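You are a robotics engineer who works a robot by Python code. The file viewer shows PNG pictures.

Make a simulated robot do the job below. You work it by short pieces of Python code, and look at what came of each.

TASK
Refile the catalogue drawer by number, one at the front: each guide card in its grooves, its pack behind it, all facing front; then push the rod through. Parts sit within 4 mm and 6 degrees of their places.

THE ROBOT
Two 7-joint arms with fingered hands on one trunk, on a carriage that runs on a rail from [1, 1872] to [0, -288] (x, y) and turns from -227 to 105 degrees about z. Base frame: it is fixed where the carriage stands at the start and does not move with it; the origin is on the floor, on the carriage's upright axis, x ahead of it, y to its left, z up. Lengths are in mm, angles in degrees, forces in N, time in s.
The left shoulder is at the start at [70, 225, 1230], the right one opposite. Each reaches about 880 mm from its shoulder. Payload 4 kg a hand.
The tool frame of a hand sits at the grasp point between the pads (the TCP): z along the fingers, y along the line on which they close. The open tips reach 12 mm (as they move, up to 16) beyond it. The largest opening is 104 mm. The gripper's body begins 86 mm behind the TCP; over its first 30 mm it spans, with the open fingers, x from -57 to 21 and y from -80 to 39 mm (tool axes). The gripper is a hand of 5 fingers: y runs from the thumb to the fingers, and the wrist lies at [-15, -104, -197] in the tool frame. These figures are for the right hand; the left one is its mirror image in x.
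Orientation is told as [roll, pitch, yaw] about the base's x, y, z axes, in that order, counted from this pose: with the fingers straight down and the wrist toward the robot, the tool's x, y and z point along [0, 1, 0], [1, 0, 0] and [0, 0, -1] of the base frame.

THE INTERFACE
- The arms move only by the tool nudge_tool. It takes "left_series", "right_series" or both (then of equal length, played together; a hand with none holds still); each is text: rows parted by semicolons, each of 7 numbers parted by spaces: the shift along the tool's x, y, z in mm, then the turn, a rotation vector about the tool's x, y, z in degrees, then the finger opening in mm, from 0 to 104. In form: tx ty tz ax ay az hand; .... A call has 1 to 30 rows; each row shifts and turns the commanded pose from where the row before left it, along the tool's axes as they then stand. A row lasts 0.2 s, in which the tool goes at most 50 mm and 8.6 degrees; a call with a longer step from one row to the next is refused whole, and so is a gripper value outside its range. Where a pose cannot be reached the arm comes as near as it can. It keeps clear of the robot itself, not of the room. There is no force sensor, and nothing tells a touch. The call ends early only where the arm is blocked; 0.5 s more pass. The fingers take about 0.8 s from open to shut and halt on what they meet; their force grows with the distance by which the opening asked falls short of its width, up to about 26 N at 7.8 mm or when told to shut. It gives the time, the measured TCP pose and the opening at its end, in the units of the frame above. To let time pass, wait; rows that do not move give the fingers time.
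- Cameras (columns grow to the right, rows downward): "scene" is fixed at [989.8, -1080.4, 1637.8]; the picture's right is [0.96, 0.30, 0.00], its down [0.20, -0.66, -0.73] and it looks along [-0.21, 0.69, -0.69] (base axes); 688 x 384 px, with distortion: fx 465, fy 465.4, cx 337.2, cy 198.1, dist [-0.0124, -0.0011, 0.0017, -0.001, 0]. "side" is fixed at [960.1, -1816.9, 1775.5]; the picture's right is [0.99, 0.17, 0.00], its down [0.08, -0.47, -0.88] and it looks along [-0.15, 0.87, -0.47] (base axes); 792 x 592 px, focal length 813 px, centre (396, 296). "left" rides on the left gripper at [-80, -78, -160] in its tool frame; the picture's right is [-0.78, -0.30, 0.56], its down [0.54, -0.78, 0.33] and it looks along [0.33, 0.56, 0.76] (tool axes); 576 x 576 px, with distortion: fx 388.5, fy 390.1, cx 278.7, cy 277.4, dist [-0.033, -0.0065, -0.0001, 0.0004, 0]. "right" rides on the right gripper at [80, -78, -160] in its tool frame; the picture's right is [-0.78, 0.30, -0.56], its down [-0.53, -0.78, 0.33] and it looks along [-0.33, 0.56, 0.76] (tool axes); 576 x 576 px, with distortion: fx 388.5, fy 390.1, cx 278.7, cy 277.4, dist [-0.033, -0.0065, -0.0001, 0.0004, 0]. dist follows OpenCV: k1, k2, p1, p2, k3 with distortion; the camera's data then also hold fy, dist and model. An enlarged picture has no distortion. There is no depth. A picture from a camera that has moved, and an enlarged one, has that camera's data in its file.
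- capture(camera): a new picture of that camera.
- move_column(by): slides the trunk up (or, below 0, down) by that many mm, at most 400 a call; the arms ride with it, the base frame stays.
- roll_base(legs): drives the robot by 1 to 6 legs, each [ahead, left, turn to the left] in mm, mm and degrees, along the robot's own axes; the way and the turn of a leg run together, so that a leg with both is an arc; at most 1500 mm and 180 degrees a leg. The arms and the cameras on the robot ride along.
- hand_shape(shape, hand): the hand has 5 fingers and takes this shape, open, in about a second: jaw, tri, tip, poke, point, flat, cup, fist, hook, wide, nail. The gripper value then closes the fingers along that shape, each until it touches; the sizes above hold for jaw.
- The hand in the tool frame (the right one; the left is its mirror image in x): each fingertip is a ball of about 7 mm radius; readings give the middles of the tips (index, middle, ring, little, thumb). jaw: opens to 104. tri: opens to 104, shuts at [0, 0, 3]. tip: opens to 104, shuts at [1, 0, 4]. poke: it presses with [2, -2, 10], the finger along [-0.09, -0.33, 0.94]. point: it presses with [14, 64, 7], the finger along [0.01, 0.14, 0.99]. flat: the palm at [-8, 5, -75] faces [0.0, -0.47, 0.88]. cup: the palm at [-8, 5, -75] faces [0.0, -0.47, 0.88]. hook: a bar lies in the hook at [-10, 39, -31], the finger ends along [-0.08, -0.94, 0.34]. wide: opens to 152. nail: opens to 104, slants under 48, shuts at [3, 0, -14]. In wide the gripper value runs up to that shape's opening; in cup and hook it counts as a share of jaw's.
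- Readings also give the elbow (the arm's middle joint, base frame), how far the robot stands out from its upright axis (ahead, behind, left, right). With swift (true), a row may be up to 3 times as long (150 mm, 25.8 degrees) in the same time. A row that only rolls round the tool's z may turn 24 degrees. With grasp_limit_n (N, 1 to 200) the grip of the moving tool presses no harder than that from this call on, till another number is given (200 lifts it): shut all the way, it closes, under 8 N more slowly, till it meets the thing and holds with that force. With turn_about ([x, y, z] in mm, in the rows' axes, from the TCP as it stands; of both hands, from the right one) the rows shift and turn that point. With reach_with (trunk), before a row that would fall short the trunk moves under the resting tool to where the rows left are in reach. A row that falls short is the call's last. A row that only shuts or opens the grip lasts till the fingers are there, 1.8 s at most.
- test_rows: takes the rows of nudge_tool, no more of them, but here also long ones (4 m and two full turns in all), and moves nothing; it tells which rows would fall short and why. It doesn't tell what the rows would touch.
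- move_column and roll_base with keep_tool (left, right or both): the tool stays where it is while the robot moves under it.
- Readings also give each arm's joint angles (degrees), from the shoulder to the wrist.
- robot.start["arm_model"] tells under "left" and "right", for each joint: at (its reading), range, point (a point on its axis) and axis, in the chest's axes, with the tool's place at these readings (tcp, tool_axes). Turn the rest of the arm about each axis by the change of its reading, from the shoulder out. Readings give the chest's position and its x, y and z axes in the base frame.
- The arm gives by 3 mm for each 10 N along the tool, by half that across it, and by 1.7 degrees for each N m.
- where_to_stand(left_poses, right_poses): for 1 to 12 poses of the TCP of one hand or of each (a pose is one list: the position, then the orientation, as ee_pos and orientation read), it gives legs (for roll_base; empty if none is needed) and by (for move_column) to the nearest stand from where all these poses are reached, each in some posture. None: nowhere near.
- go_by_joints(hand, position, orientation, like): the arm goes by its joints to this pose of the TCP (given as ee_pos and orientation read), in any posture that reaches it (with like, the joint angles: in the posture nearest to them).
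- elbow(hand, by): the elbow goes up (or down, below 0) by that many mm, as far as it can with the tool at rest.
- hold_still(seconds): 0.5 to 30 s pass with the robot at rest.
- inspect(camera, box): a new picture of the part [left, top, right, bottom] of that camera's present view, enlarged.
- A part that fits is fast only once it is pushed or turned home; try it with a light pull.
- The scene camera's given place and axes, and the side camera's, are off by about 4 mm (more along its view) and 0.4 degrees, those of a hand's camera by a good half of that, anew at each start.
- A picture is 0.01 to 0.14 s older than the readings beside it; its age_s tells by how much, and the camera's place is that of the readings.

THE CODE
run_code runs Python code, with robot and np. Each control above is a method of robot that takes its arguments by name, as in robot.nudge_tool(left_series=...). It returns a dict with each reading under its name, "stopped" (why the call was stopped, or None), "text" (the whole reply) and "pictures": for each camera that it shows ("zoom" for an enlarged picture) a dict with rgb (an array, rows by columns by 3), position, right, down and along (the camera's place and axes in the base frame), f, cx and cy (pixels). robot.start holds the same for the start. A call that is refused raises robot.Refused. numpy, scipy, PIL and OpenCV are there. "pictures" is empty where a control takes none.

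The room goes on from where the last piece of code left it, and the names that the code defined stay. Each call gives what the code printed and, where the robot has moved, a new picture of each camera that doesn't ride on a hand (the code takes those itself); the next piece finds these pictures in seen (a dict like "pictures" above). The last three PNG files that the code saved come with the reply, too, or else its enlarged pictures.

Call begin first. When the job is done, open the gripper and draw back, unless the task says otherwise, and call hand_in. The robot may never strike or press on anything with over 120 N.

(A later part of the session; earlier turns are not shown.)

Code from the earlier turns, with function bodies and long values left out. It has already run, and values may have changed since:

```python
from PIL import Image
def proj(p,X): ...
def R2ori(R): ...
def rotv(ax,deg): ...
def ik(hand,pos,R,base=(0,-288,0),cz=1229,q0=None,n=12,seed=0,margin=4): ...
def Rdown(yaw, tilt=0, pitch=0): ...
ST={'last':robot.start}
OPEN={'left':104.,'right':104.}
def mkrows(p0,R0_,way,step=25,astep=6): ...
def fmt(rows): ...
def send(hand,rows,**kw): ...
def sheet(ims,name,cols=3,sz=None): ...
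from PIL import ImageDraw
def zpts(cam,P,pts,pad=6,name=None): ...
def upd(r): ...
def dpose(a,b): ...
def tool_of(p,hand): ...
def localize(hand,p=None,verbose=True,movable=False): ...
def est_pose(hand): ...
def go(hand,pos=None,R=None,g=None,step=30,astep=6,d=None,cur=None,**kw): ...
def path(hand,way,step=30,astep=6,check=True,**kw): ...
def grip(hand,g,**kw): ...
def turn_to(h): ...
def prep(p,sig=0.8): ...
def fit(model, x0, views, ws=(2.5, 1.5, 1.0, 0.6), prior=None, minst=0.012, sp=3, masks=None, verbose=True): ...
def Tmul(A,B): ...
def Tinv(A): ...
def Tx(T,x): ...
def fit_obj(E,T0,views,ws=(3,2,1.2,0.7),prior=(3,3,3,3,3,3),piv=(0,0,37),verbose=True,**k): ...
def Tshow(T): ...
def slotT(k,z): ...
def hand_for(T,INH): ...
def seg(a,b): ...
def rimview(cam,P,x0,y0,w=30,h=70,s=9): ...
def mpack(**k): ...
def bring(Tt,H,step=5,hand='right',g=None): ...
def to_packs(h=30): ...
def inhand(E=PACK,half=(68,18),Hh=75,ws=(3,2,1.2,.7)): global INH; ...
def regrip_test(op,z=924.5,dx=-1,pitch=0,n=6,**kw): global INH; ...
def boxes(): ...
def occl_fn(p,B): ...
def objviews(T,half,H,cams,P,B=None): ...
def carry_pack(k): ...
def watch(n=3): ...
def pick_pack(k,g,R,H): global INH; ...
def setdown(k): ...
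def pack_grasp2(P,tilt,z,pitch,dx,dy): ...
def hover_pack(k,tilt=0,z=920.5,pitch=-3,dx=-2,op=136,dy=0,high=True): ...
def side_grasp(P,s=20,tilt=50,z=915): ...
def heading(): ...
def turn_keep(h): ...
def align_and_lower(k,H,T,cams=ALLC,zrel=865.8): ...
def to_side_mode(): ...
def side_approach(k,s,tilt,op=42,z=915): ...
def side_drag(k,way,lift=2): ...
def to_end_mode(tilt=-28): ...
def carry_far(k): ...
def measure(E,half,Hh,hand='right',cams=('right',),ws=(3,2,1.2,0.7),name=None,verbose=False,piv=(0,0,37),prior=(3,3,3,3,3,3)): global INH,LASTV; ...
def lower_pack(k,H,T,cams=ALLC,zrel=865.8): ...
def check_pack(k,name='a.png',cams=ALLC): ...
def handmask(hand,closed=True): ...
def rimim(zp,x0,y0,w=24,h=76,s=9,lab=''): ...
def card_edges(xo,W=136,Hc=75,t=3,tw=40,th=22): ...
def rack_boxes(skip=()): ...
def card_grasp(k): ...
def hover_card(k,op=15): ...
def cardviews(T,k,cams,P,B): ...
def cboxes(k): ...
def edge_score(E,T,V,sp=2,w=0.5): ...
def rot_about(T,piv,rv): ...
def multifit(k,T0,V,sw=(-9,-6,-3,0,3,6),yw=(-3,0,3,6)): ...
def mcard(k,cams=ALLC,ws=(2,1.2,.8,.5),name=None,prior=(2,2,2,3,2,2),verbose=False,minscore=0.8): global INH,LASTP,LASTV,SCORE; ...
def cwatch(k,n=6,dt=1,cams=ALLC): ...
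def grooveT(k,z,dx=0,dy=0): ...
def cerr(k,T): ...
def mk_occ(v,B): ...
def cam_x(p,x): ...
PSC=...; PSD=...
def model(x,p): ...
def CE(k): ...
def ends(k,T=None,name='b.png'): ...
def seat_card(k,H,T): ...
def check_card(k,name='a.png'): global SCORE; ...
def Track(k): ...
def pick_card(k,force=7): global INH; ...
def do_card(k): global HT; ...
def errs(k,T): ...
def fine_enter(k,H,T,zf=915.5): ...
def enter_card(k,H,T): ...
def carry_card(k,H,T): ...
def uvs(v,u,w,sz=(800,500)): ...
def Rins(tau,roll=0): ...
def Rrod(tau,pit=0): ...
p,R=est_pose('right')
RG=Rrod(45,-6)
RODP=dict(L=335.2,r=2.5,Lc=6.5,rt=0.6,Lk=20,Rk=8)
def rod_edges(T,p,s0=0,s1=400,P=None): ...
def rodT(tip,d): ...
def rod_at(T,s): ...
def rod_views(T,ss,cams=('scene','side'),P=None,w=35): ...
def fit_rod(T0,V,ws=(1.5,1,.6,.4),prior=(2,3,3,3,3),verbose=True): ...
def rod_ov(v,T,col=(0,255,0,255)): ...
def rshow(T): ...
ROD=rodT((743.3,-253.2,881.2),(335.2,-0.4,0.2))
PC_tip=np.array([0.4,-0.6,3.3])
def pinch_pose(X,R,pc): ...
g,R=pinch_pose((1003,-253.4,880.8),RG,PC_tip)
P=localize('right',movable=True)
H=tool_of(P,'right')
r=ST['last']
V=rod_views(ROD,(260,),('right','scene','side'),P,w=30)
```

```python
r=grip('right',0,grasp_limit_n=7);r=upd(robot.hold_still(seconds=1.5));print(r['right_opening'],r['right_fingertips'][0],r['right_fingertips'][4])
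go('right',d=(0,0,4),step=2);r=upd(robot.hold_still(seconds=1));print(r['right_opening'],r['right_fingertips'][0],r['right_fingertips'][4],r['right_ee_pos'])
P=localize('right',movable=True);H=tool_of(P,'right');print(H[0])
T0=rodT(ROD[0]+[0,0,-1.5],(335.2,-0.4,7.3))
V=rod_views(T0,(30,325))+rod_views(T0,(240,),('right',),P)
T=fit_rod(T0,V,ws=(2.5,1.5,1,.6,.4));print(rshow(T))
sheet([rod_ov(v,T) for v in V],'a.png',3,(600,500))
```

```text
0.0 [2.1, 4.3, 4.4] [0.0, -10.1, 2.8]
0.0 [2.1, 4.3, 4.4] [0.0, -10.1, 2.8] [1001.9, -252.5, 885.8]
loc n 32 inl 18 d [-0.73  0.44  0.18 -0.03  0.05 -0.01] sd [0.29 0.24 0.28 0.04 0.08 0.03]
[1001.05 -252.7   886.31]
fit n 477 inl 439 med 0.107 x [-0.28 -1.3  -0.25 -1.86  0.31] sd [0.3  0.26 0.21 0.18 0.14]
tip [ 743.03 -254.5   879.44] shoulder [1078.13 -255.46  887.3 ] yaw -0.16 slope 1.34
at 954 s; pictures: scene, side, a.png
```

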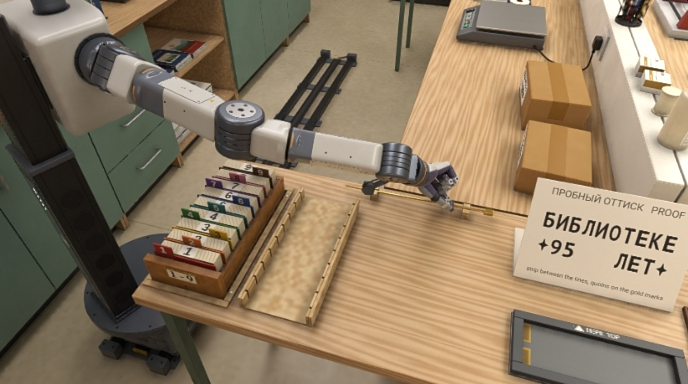

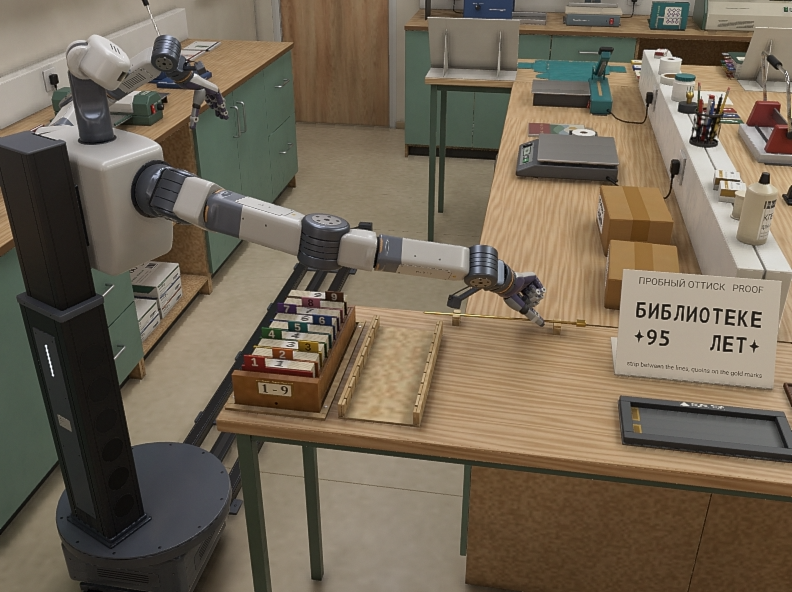

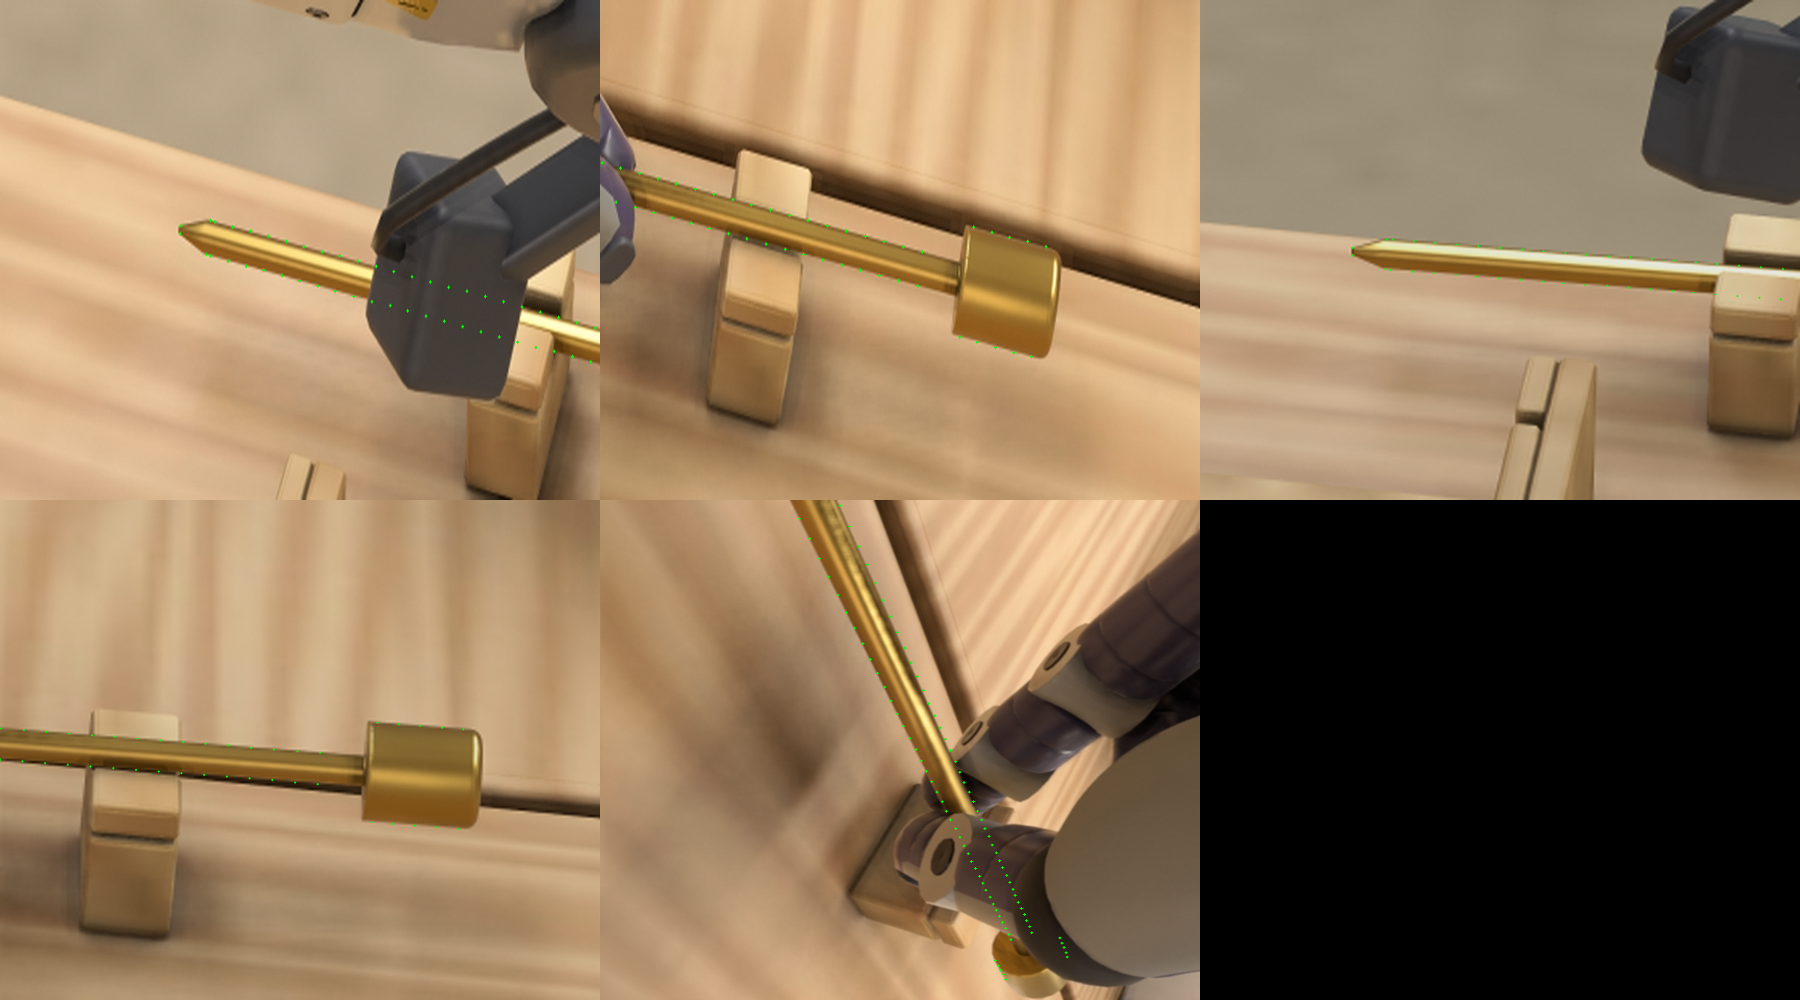

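```python
Hs=H;XP=rod_at(T,260.5);print(XP)
OFF=H[1].T@(XP-H[0]);print(OFF)
def slide_pose(d,z):
    x=XP[0]-d;sl=np.degrees(np.arctan2(z-881.2,x-(811 if z>881.2 else 827)));R=Rrod(45+sl-1.3,-6)
    X=np.array([x,-254.2,z]);return X-R@OFF,R,X,sl
def rod_guess(d,z):
    _,_,X,sl=slide_pose(d,z);dv=np.array([np.cos(np.radians(sl)),0,np.sin(np.radians(sl))]);return rodT(X-dv*260.5,dv)
dE=H[0]-est_pose('right')[0];print(dE)
way=[]
for d,z in((0,893),(30,892)):
    g,R,_,_=slide_pose(d,z);way.append((g-dE,R,0,4))
path('right',way,astep=2)
P=localize('right',movable=True);H=tool_of(P,'right');print(H[0],ST['last']['right_fingertips'][0],ST['last']['right_fingertips'][4],ST['last']['right_elbow'])
T0=rod_guess(30,892)
V=rod_views(T0,(60,325),w=50)+rod_views(T0,(240,),('right',),P)
T=fit_rod(T0,V,ws=(2.5,1.5,1,.6,.4));print(rshow(T))
sheet([rod_ov(v,T) for v in V],'a.png',3,(600,500))
```

```text
[1003.45 -255.25  885.55]
[-0.98 -2.45  2.42]
[-0.76  0.36 -0.  ]
loc n 35 inl 17 d [-0.21  0.98  0.1  -0.03 -0.04 -0.05] sd [0.28 0.24 0.24 0.04 0.07 0.03]
[ 970.83 -250.84  894.05] [2.1, 4.3, 4.4] [0.0, -10.1, 2.8] [551.5, -451.0, 1140.3]
fit n 581 inl 502 med 0.068 x [-0.56 -1.36 -0.79  0.64  2.45] sd [0.23 0.19 0.14 0.18 0.13]
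tip [ 713.03 -255.56  873.89] shoulder [1047.25 -253.56  899.37] yaw 0.34 slope 4.36
at 956 s; pictures: scene, side, a.png
```

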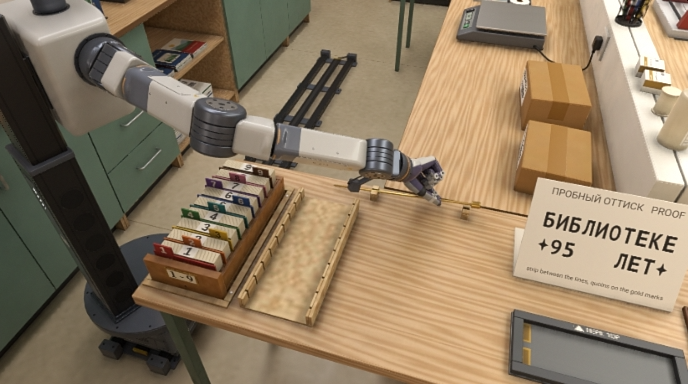

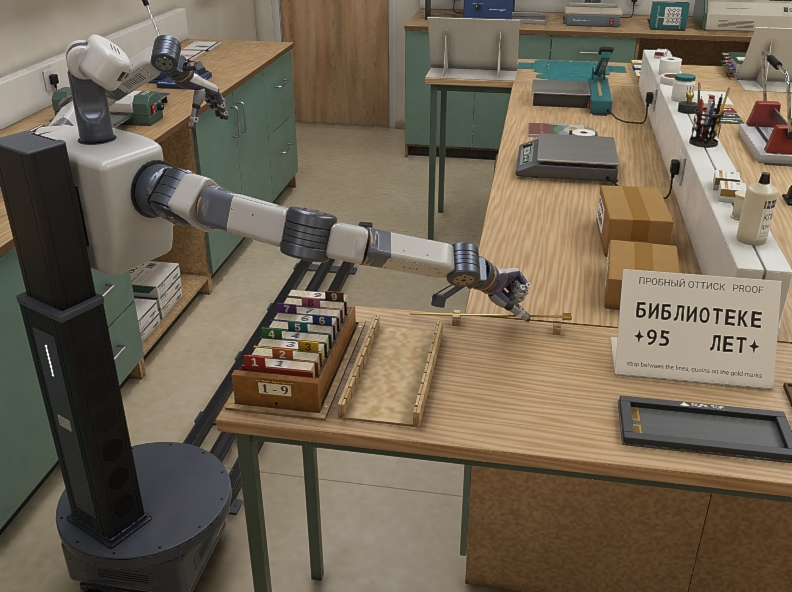

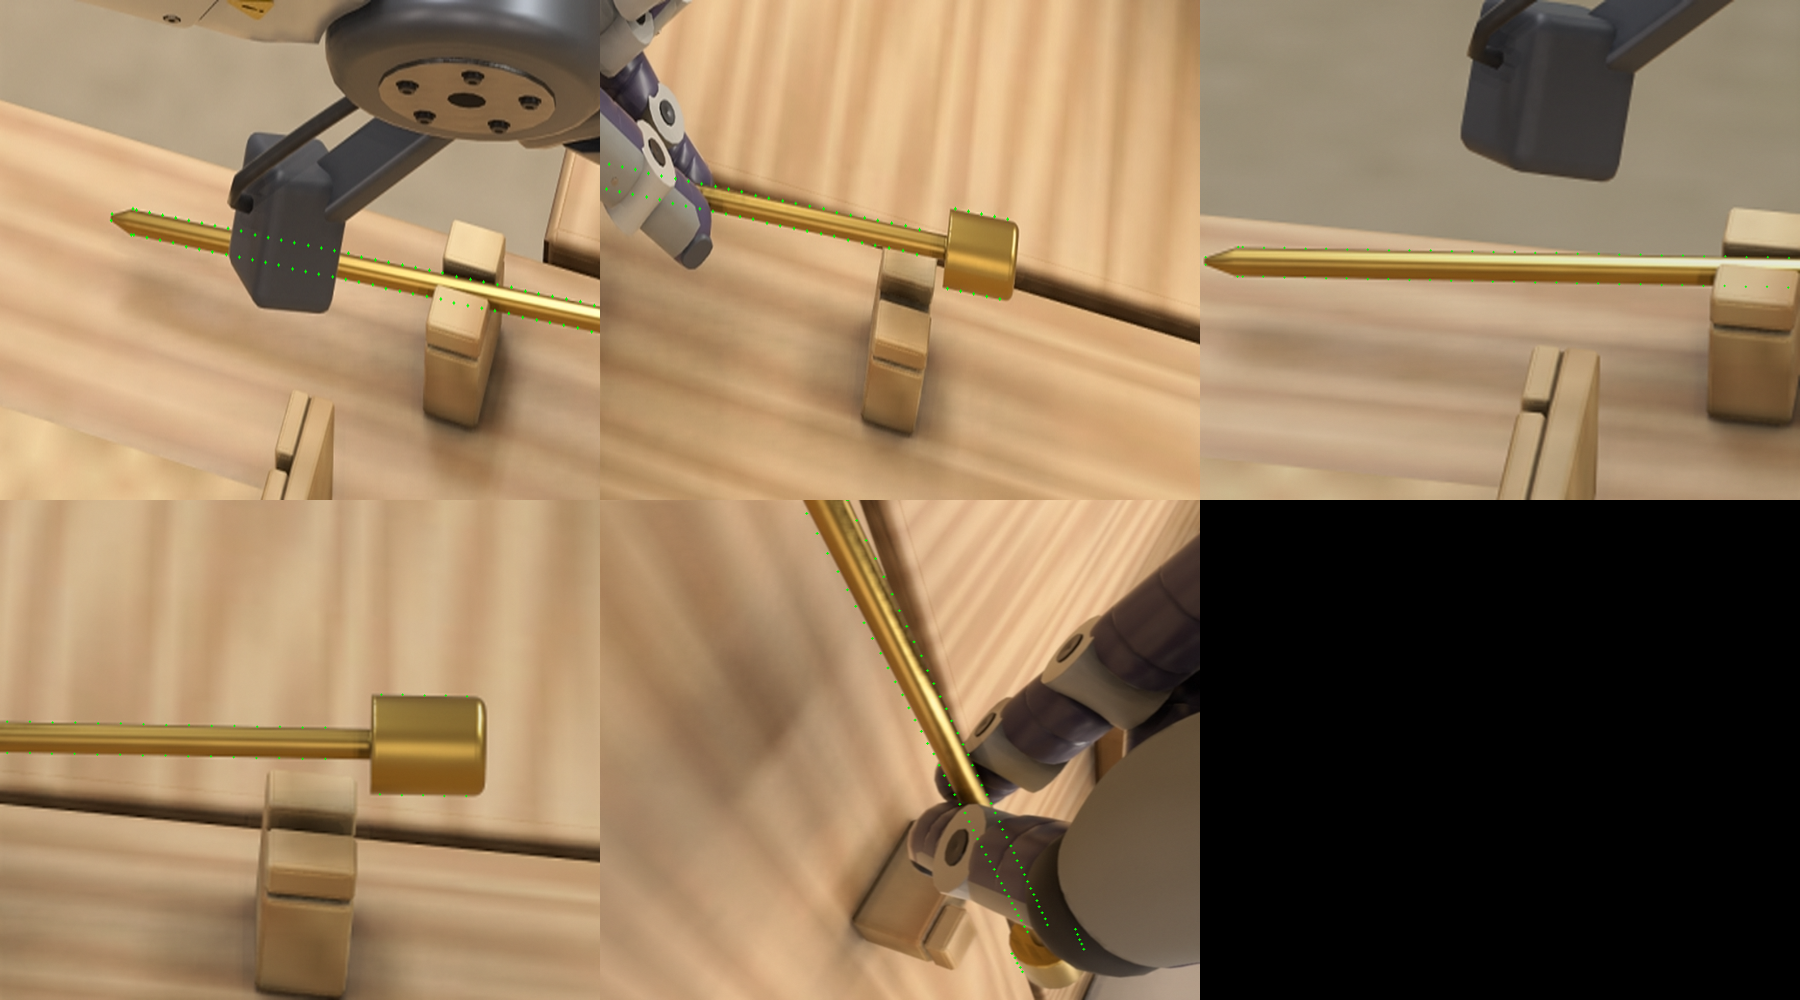

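```python
dE=H[0]-est_pose('right')[0];print(dE)
way=[]
for d,z in((55,890.5),(78,888.5),(90,884),(112,878.0)):
    g,R,_,_=slide_pose(d,z);way.append((g-dE,R,0,5))
path('right',way,astep=2)
P=localize('right',movable=True);H=tool_of(P,'right');print(H[0],ST['last']['right_fingertips'][0],ST['last']['right_fingertips'][4],ST['last']['right_elbow'])
T0=rod_guess(112,878)
V=rod_views(T0,(40,325),w=50)+rod_views(T0,(240,),('right',),P)
T=fit_rod(T0,V,ws=(3,2,1.5,1,.6,.4));print(rshow(T))
sheet([rod_ov(v,T) for v in V],'a.png',3,(600,500))
```

```text
[-0.11  0.8   0.19]
loc n 30 inl 13 d [-0.13  0.43 -0.37  0.03  0.01  0.05] sd [0.3  0.3  0.31 0.03 0.05 0.03]
[ 889.5  -252.92  877.47] [2.1, 4.3, 4.4] [-0.1, -10.2, 3.4] [528.0, -482.5, 1198.6]
fit n 554 inl 440 med 0.097 x [ 1.96 -0.05  2.64 -2.21 -1.36] sd [0.38 0.27 0.21 0.19 0.15]
tip [ 633.36 -254.25  893.46] shoulder [ 967.92 -256.41  872.84] yaw -0.37 slope -3.53
at 960 s; pictures: scene, side, a.png
```

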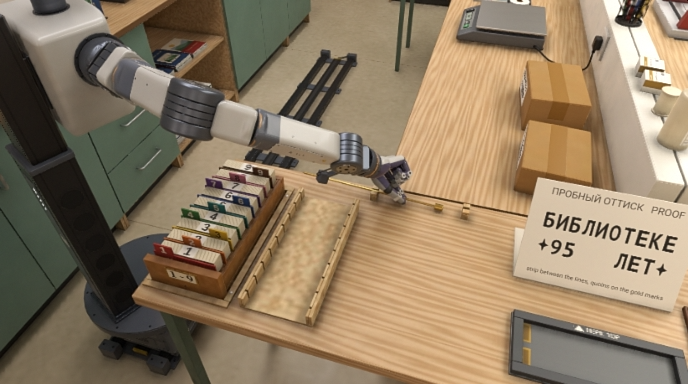

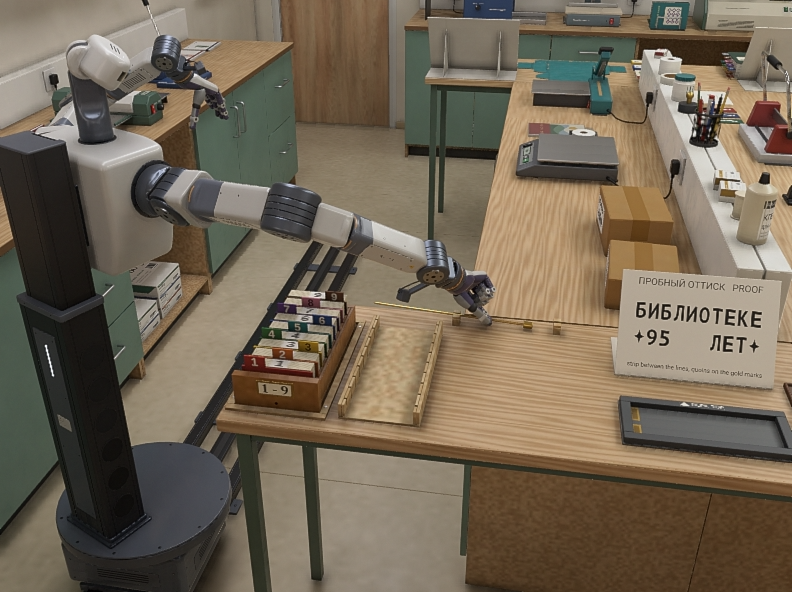

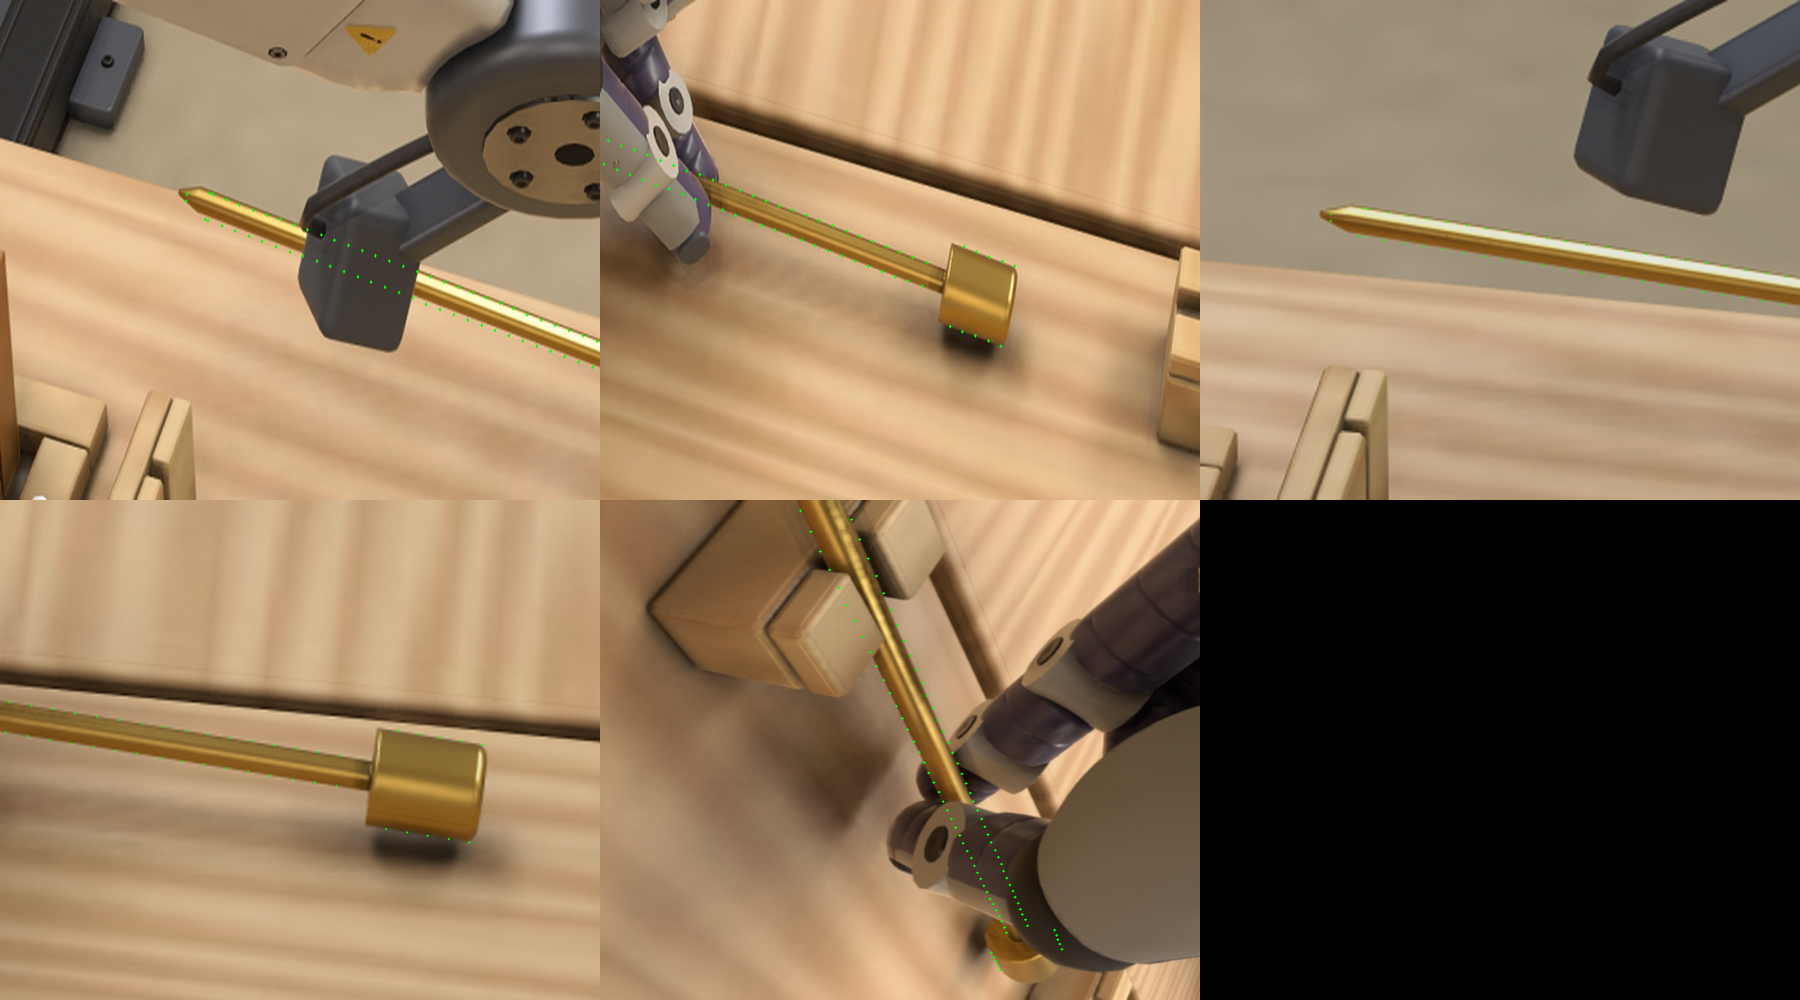

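```python
go('right',d=(0,0,-1.5),step=1)
send('right',[[0,0,0,0,0,0,g] for g in (3,5,7,10,14,18,18)])
upd(robot.hold_still(seconds=1))
p,R=est_pose('right')
go('right',p+[-8,0,45],step=8)
P=localize('right',movable=True);H=tool_of(P,'right')
T0=rodT((632,-254,896.5),(335,-2,-26.5))
V=rod_views(T0,(40,190,325),w=40)
T=fit_rod(T0,V,ws=(3,2,1.5,1,.6,.4));print(rshow(T));ROD=T
sheet([rod_ov(v,T) for v in V],'a.png',3,(600,500))
```

```text
loc n 68 inl 42 d [-0.53  0.31 -0.22 -0.1  -0.   -0.01] sd [0.22 0.18 0.23 0.03 0.05 0.02]
fit n 675 inl 587 med 0.088 x [ 1.1  -2.3   0.35  4.1   0.28] sd [0.3  0.24 0.19 0.17 0.13]
tip [ 633.12 -256.31  896.77] shoulder [ 967.24 -251.91  870.27] yaw 0.75 slope -4.53
at 967 s; pictures: scene, side, a.png
```

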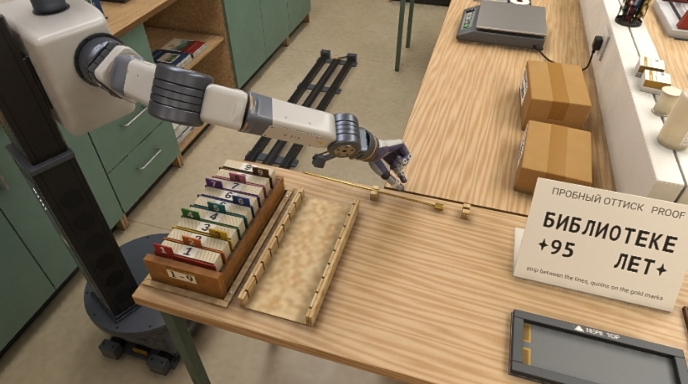

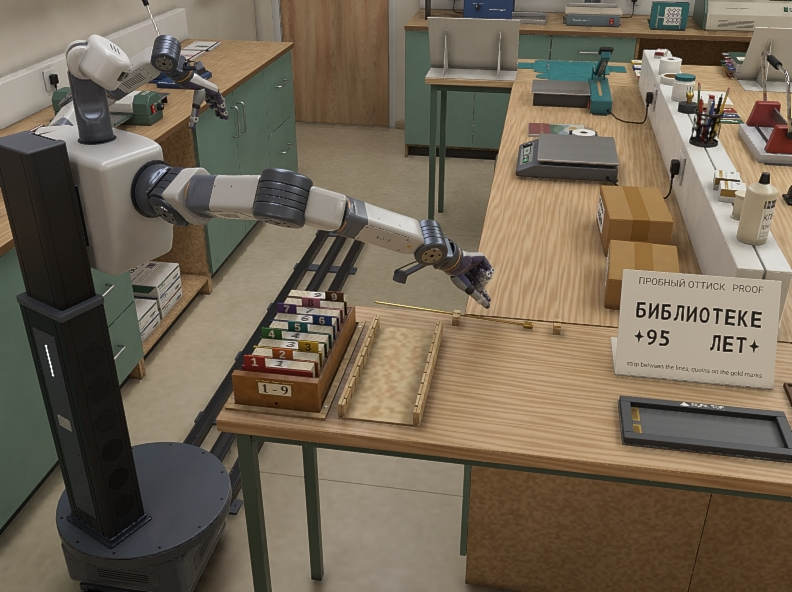

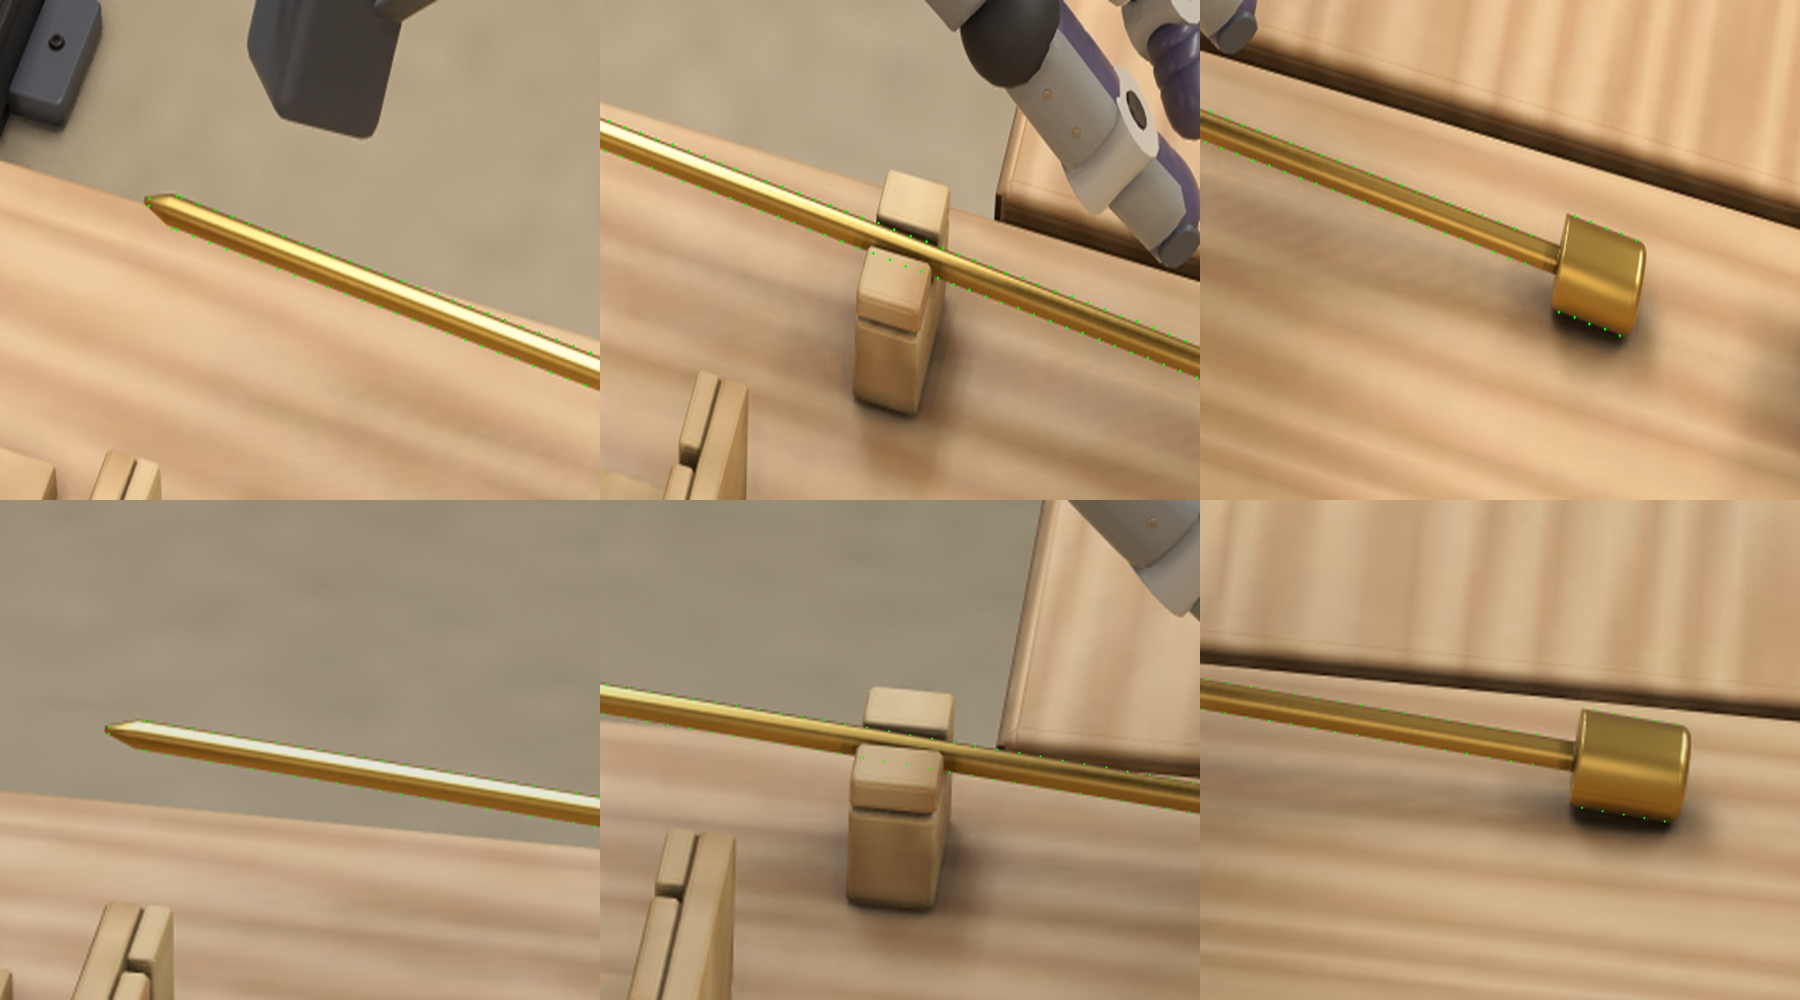

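```python
p,R=est_pose('right')
path('right',[((850,-254,975),Rrod(15,-6),18,15)],astep=5)
upd(robot.hand_shape(shape='tri',hand='right'));OPEN['right']=104
grip('right',20)
for tau in (2,0,-2,-4):
    R=Rrod(tau,-6);print(tau,robot.test_rows(right_series=fmt(mkrows(*est_pose('right'),[((862,-254,915),R,20),((862,-254,880),R,20)],15,5)))['text'][:200])
```

```text
2 every row is in reach
right fingertips at the last pose, as now bent (base frame): [[853.0, -238.0, 874.0], [871.0, -238.0, 875.0], [886.0, -256.0, 936.0], [896.0, -256.0, 944.0], [862.0, -273.0, 879.
0 every row is in reach
right fingertips at the last pose, as now bent (base frame): [[853.0, -238.0, 874.0], [871.0, -238.0, 874.0], [888.0, -256.0, 935.0], [899.0, -256.0, 943.0], [862.0, -273.0, 879.
-2 every row is in reach
right fingertips at the last pose, as now bent (base frame): [[853.0, -238.0, 875.0], [871.0, -238.0, 874.0], [889.0, -256.0, 934.0], [901.0, -256.0, 941.0], [862.0, -273.0, 879.
-4 every row is in reach
right fingertips at the last pose, as now bent (base frame): [[853.0, -238.0, 875.0], [871.0, -238.0, 873.0], [891.0, -256.0, 933.0], [903.0, -256.0, 940.0], [862.0, -273.0, 879.
at 971 s; pictures: scene, side
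```

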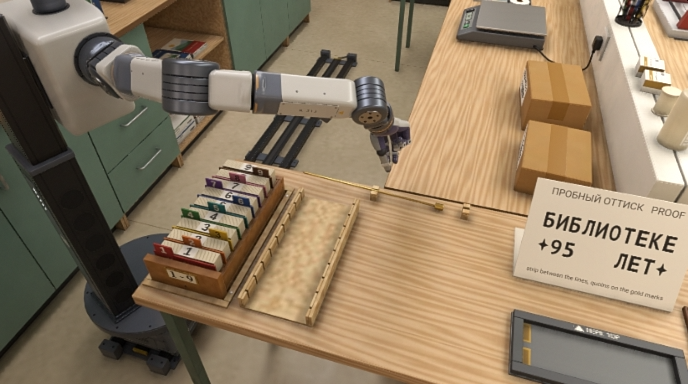

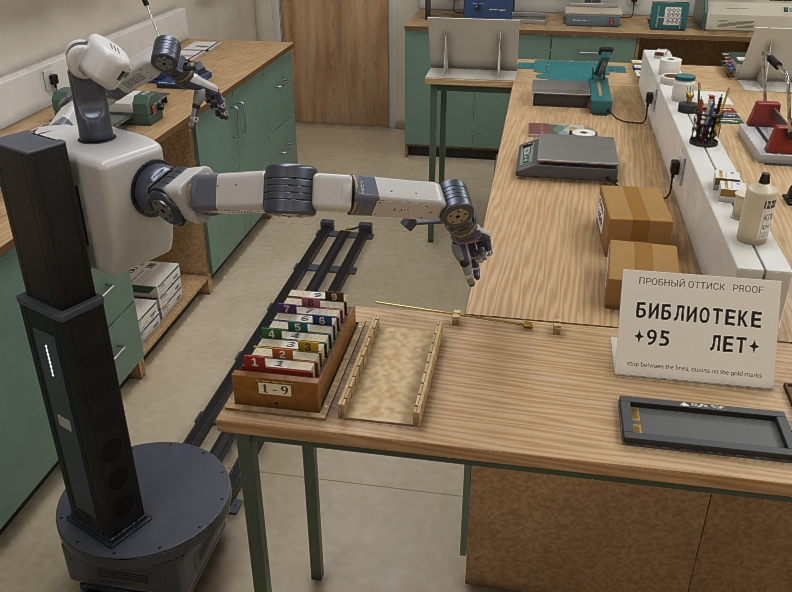

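```python
RODP['r']=2.35
R=Rrod(-1,-6)
path('right',[((860,-254,930),Rrod(3,-6),18,15),((862,-254,906),R,18,8)],astep=4)
P=localize('right',movable=True);H=tool_of(P,'right');print(H[0],ST['last']['right_joint angles'],ST['last']['right_fingertips'])
V=rod_views(ROD,(40,325),w=40)+rod_views(ROD,(150,225),('right',),P)
T=fit_rod(ROD,V,ws=(3,2,1.5,1,.6,.4));print(rshow(T));ROD=T
SG=230;X=rod_at(ROD,SG);print(X)
yaw=np.degrees(np.arctan2(T[1][1,0],T[1][0,0]))
R=rotv([0,0,1],yaw)@Rrod(-1,-6)
PC_tri=np.array([0.0,-0.8,2.9])
g,R=pinch_pose(X,R,PC_tri)
go('right',g+[0,0,9],R,cur=H,step=8)
P=localize('right',movable=True);H=tool_of(P,'right');print(dpose(H,(g,R)))
go('right',g,R,cur=H,step=4)
P=localize('right',movable=True);H=tool_of(P,'right');print(dpose(H,(g,R)),'rod in tool',H[1].T@(X-H[0]))
V=rod_views(ROD,(SG,),('right','scene','side'),P,w=30)
sheet([rod_ov(v,ROD) for v in V],'a.png',3,(600,600))
```

```text
loc n 34 inl 22 d [-0.25 -0.09 -0.04  0.09  0.03 -0.03] sd [0.38 0.31 0.38 0.03 0.06 0.03]
[ 861.81 -254.44  906.19] [-62.5, 104.4, 23.1, 28.8, 160.6, -75.8, -87.2] [[8.4, 16.8, 4.5], [-8.4, 16.5, 3.5], [-24.6, -6.9, -54.8], [-36.1, -8.2, -62.7], [1.3, -16.7, 3.0]]
fit n 639 inl 574 med 0.039 x [-0.15 -0.13  0.01  0.24 -0.15] sd [0.29 0.08 0.07 0.08 0.07]
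tip [ 632.97 -256.44  896.79] shoulder [ 967.08 -251.67  870.13] yaw 0.82 slope -4.56
[ 862.22 -253.16  878.5 ]
loc n 33 inl 20 d [-0.34 -0.16 -0.02 -0.01 -0.04  0.03] sd [0.36 0.34 0.37 0.03 0.05 0.04]
[ 0.29  0.44  9.52 -0.07 -0.17 -0.57]
loc n 26 inl 17 d [-0.28  0.08  0.02 -0.05 -0.01 -0.01] sd [0.32 0.32 0.36 0.04 0.05 0.04]
[-1.69 -0.06  2.82 -0.12 -0.15 -0.09] rod in tool [-1.73 -0.45  5.68]
at 975 s; pictures: scene, side, a.png
```

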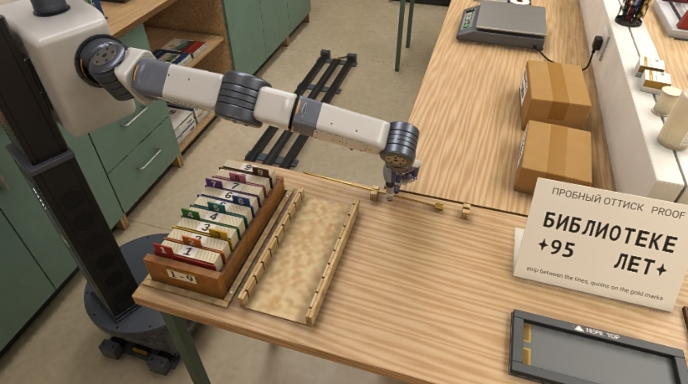

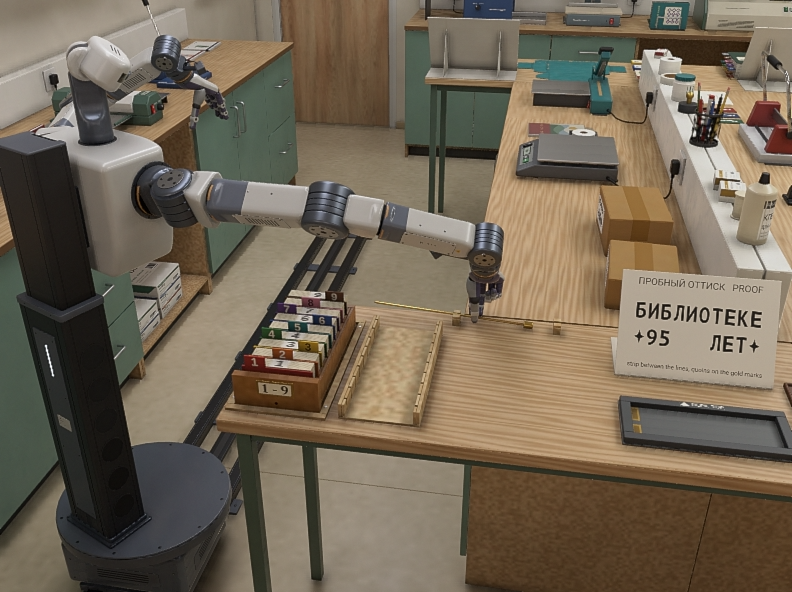

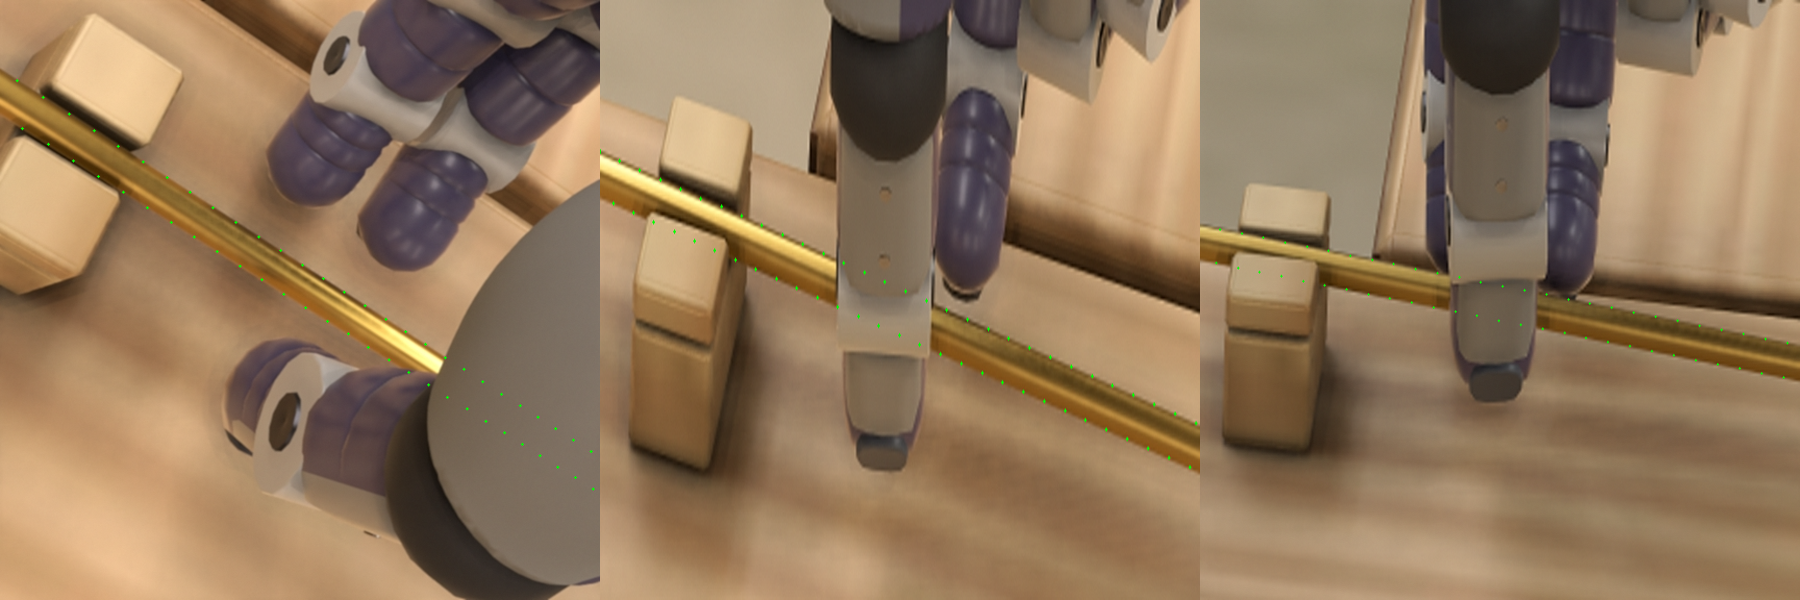

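```python
print(ST['last']['right_joint angles'],ST['last']['chest position'])
p,Rr=est_pose('right')
path('right',[((p[0]-4,p[1],905),Rr,18,8),((840,-254,990),Rrod(4,-6),18,20)])
o=ik('right',(840,-254,990),Rrod(4,-6),(0,-288,65),ST['last']['chest position'][2],q0=[60,80,-45,45,100,-75,-80],n=1)[0];print(o)
r=upd(robot.go_by_joints(hand='right',position=[840,-254,990],orientation=[float(a) for a in R2ori(Rrod(4,-6))],like=[float(a) for a in o[1]]))
print(r['stopped'],r['right_joint angles'],r['right_elbow'],r['right_ee_pos'],r['chest position'])
```

```text
[-67.4, 104.2, 24.9, 29.7, 163.4, -73.2, -89.2] [0.2, -287.8, 1141.1]
(np.float64(0.0), array([ 46.,  92., -37.,  52., 112., -82., -66.]), array([ 546., -454., 1151.]))
None [-57.8, 88.4, 70.5, 52.3, 108.1, -83.0, -66.0] [546.5, -452.9, 1151.3] [840.5, -252.4, 991.5] [-0.8, -287.9, 1151.8]
at 980 s; pictures: scene, side
```

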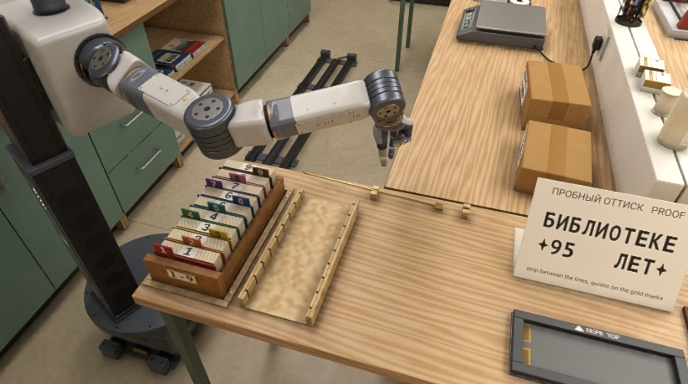

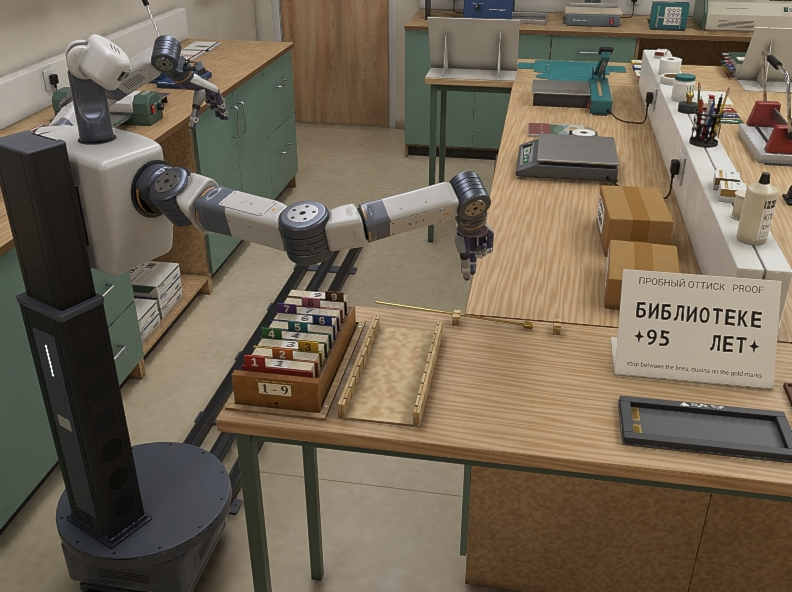

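```python
turn_to(58)
Rh=Rrod(4,-6);ph=[850,-235,985]
o=ik('right',ph,Rh,(0,-288,58),ST['last']['chest position'][2],q0=[65,70,-35,45,90,-85,-80],n=1)[0];print(o)
r=upd(robot.go_by_joints(hand='right',position=ph,orientation=[float(a) for a in R2ori(Rh)],like=[float(a) for a in o[1]]))
print(r['stopped'],r['right_joint angles'],r['right_elbow'],r['right_ee_pos'],r['chest position'])
```

```text
(np.float64(0.0), array([ 62.,  71., -28.,  45.,  85., -91., -65.]), array([ 558., -419., 1109.]))
None [60.6, 70.1, -24.8, 45.0, 82.7, -91.8, -65.1] [558.3, -415.0, 1106.0] [849.3, -235.3, 984.6] [-0.1, -287.7, 1151.1]
at 987 s; pictures: scene, side
```

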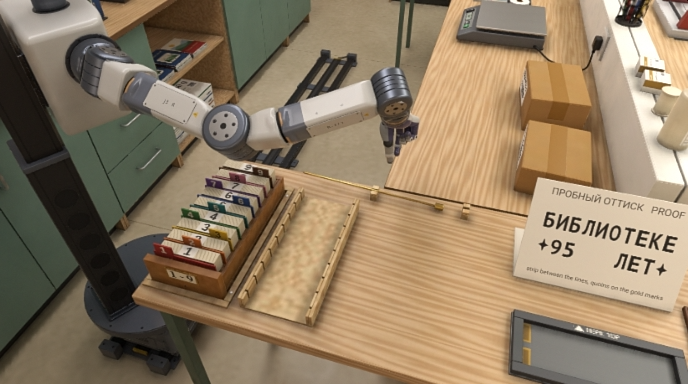

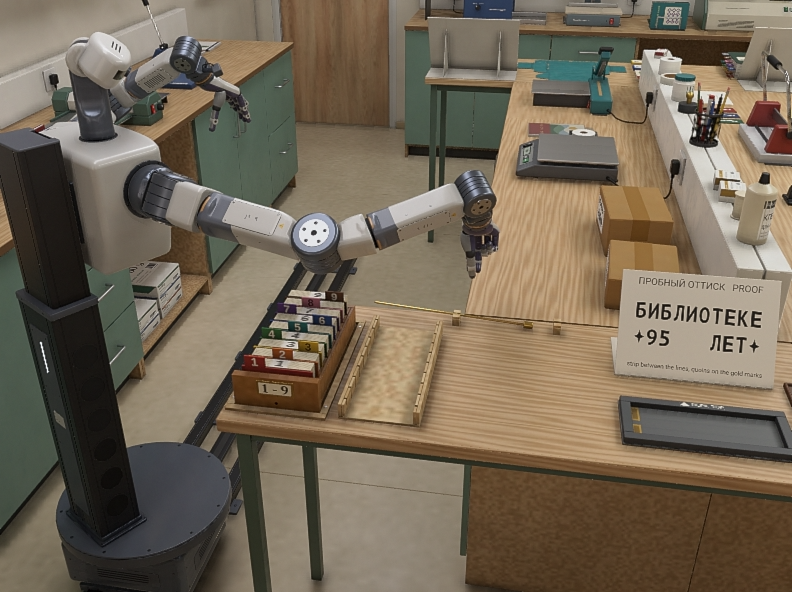

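```python
R=rotv([0,0,1],yaw)@Rrod(0,-6);g,R=pinch_pose(X,R,PC_tri)
path('right',[((858,-252,935),Rrod(2,-6),18,15)],astep=4);r=ST['last'];print(r['right_joint angles'],r['right_elbow'])
path('right',[(g+[0,0,12],R,18,8)],astep=4);r=ST['last'];print(r['right_joint angles'],r['right_elbow'])
P=localize('right',movable=True);H=tool_of(P,'right');print(dpose(H,(g,R)))
assert r['right_elbow'][2]>1045
go('right',g,R,cur=H,step=4)
P=localize('right',movable=True);H=tool_of(P,'right');r=ST['last'];print(dpose(H,(g,R)),r['right_joint angles'],r['right_elbow'])
V=rod_views(ROD,(40,325),w=40)+rod_views(ROD,(150,215),('right',),P)
T=fit_rod(ROD,V,ws=(2,1.5,1,.6,.4));print(rshow(T));ROD=T
print('rod in tool',H[1].T@(rod_at(T,SG)-H[0]),H[1].T@T[1][:,0],r['right_fingertips'])
V=rod_views(ROD,(SG,),('right','scene','side'),P,w=30)
sheet([rod_ov(v,ROD) for v in V],'a.png',3,(600,600))
```

```text
[56.8, 68.7, -23.8, 37.9, 84.0, -88.8, -71.1] [556.4, -411.5, 1093.8]
[61.8, 63.6, -25.8, 25.1, 80.4, -88.4, -79.3] [561.9, -381.5, 1089.1]
loc n 38 inl 24 d [-0.44 -0.34  0.2   0.02 -0.02 -0.  ] sd [0.31 0.3  0.34 0.03 0.05 0.03]
[-0.71 -0.02 12.37 -0.13  0.15  0.25]
loc n 26 inl 16 d [-0.32  0.06 -0.03 -0.04  0.02  0.03] sd [0.38 0.34 0.39 0.04 0.05 0.04]
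[ 0.18 -0.32  0.15 -0.08  0.11  0.22] [61.9, 62.7, -25.7, 22.7, 80.1, -87.3, -81.1] [561.2, -377.7, 1087.6]
fit n 639 inl 611 med 0.049 x [-0.15 -0.25  0.17 -0.21  0.15] sd [0.28 0.09 0.08 0.09 0.08]
tip [ 632.84 -256.69  896.97] shoulder [ 966.94 -251.87  870.29] yaw 0.83 slope -4.57
rod in tool [ 0.32 -0.7   2.87] [-1.    0.    0.08] [[8.4, 16.8, 4.5], [-8.4, 16.5, 3.5], [-24.6, -6.9, -54.8], [-36.1, -8.2, -62.7], [1.3, -16.7, 3.0]]
at 991 s; pictures: scene, side, a.png
```

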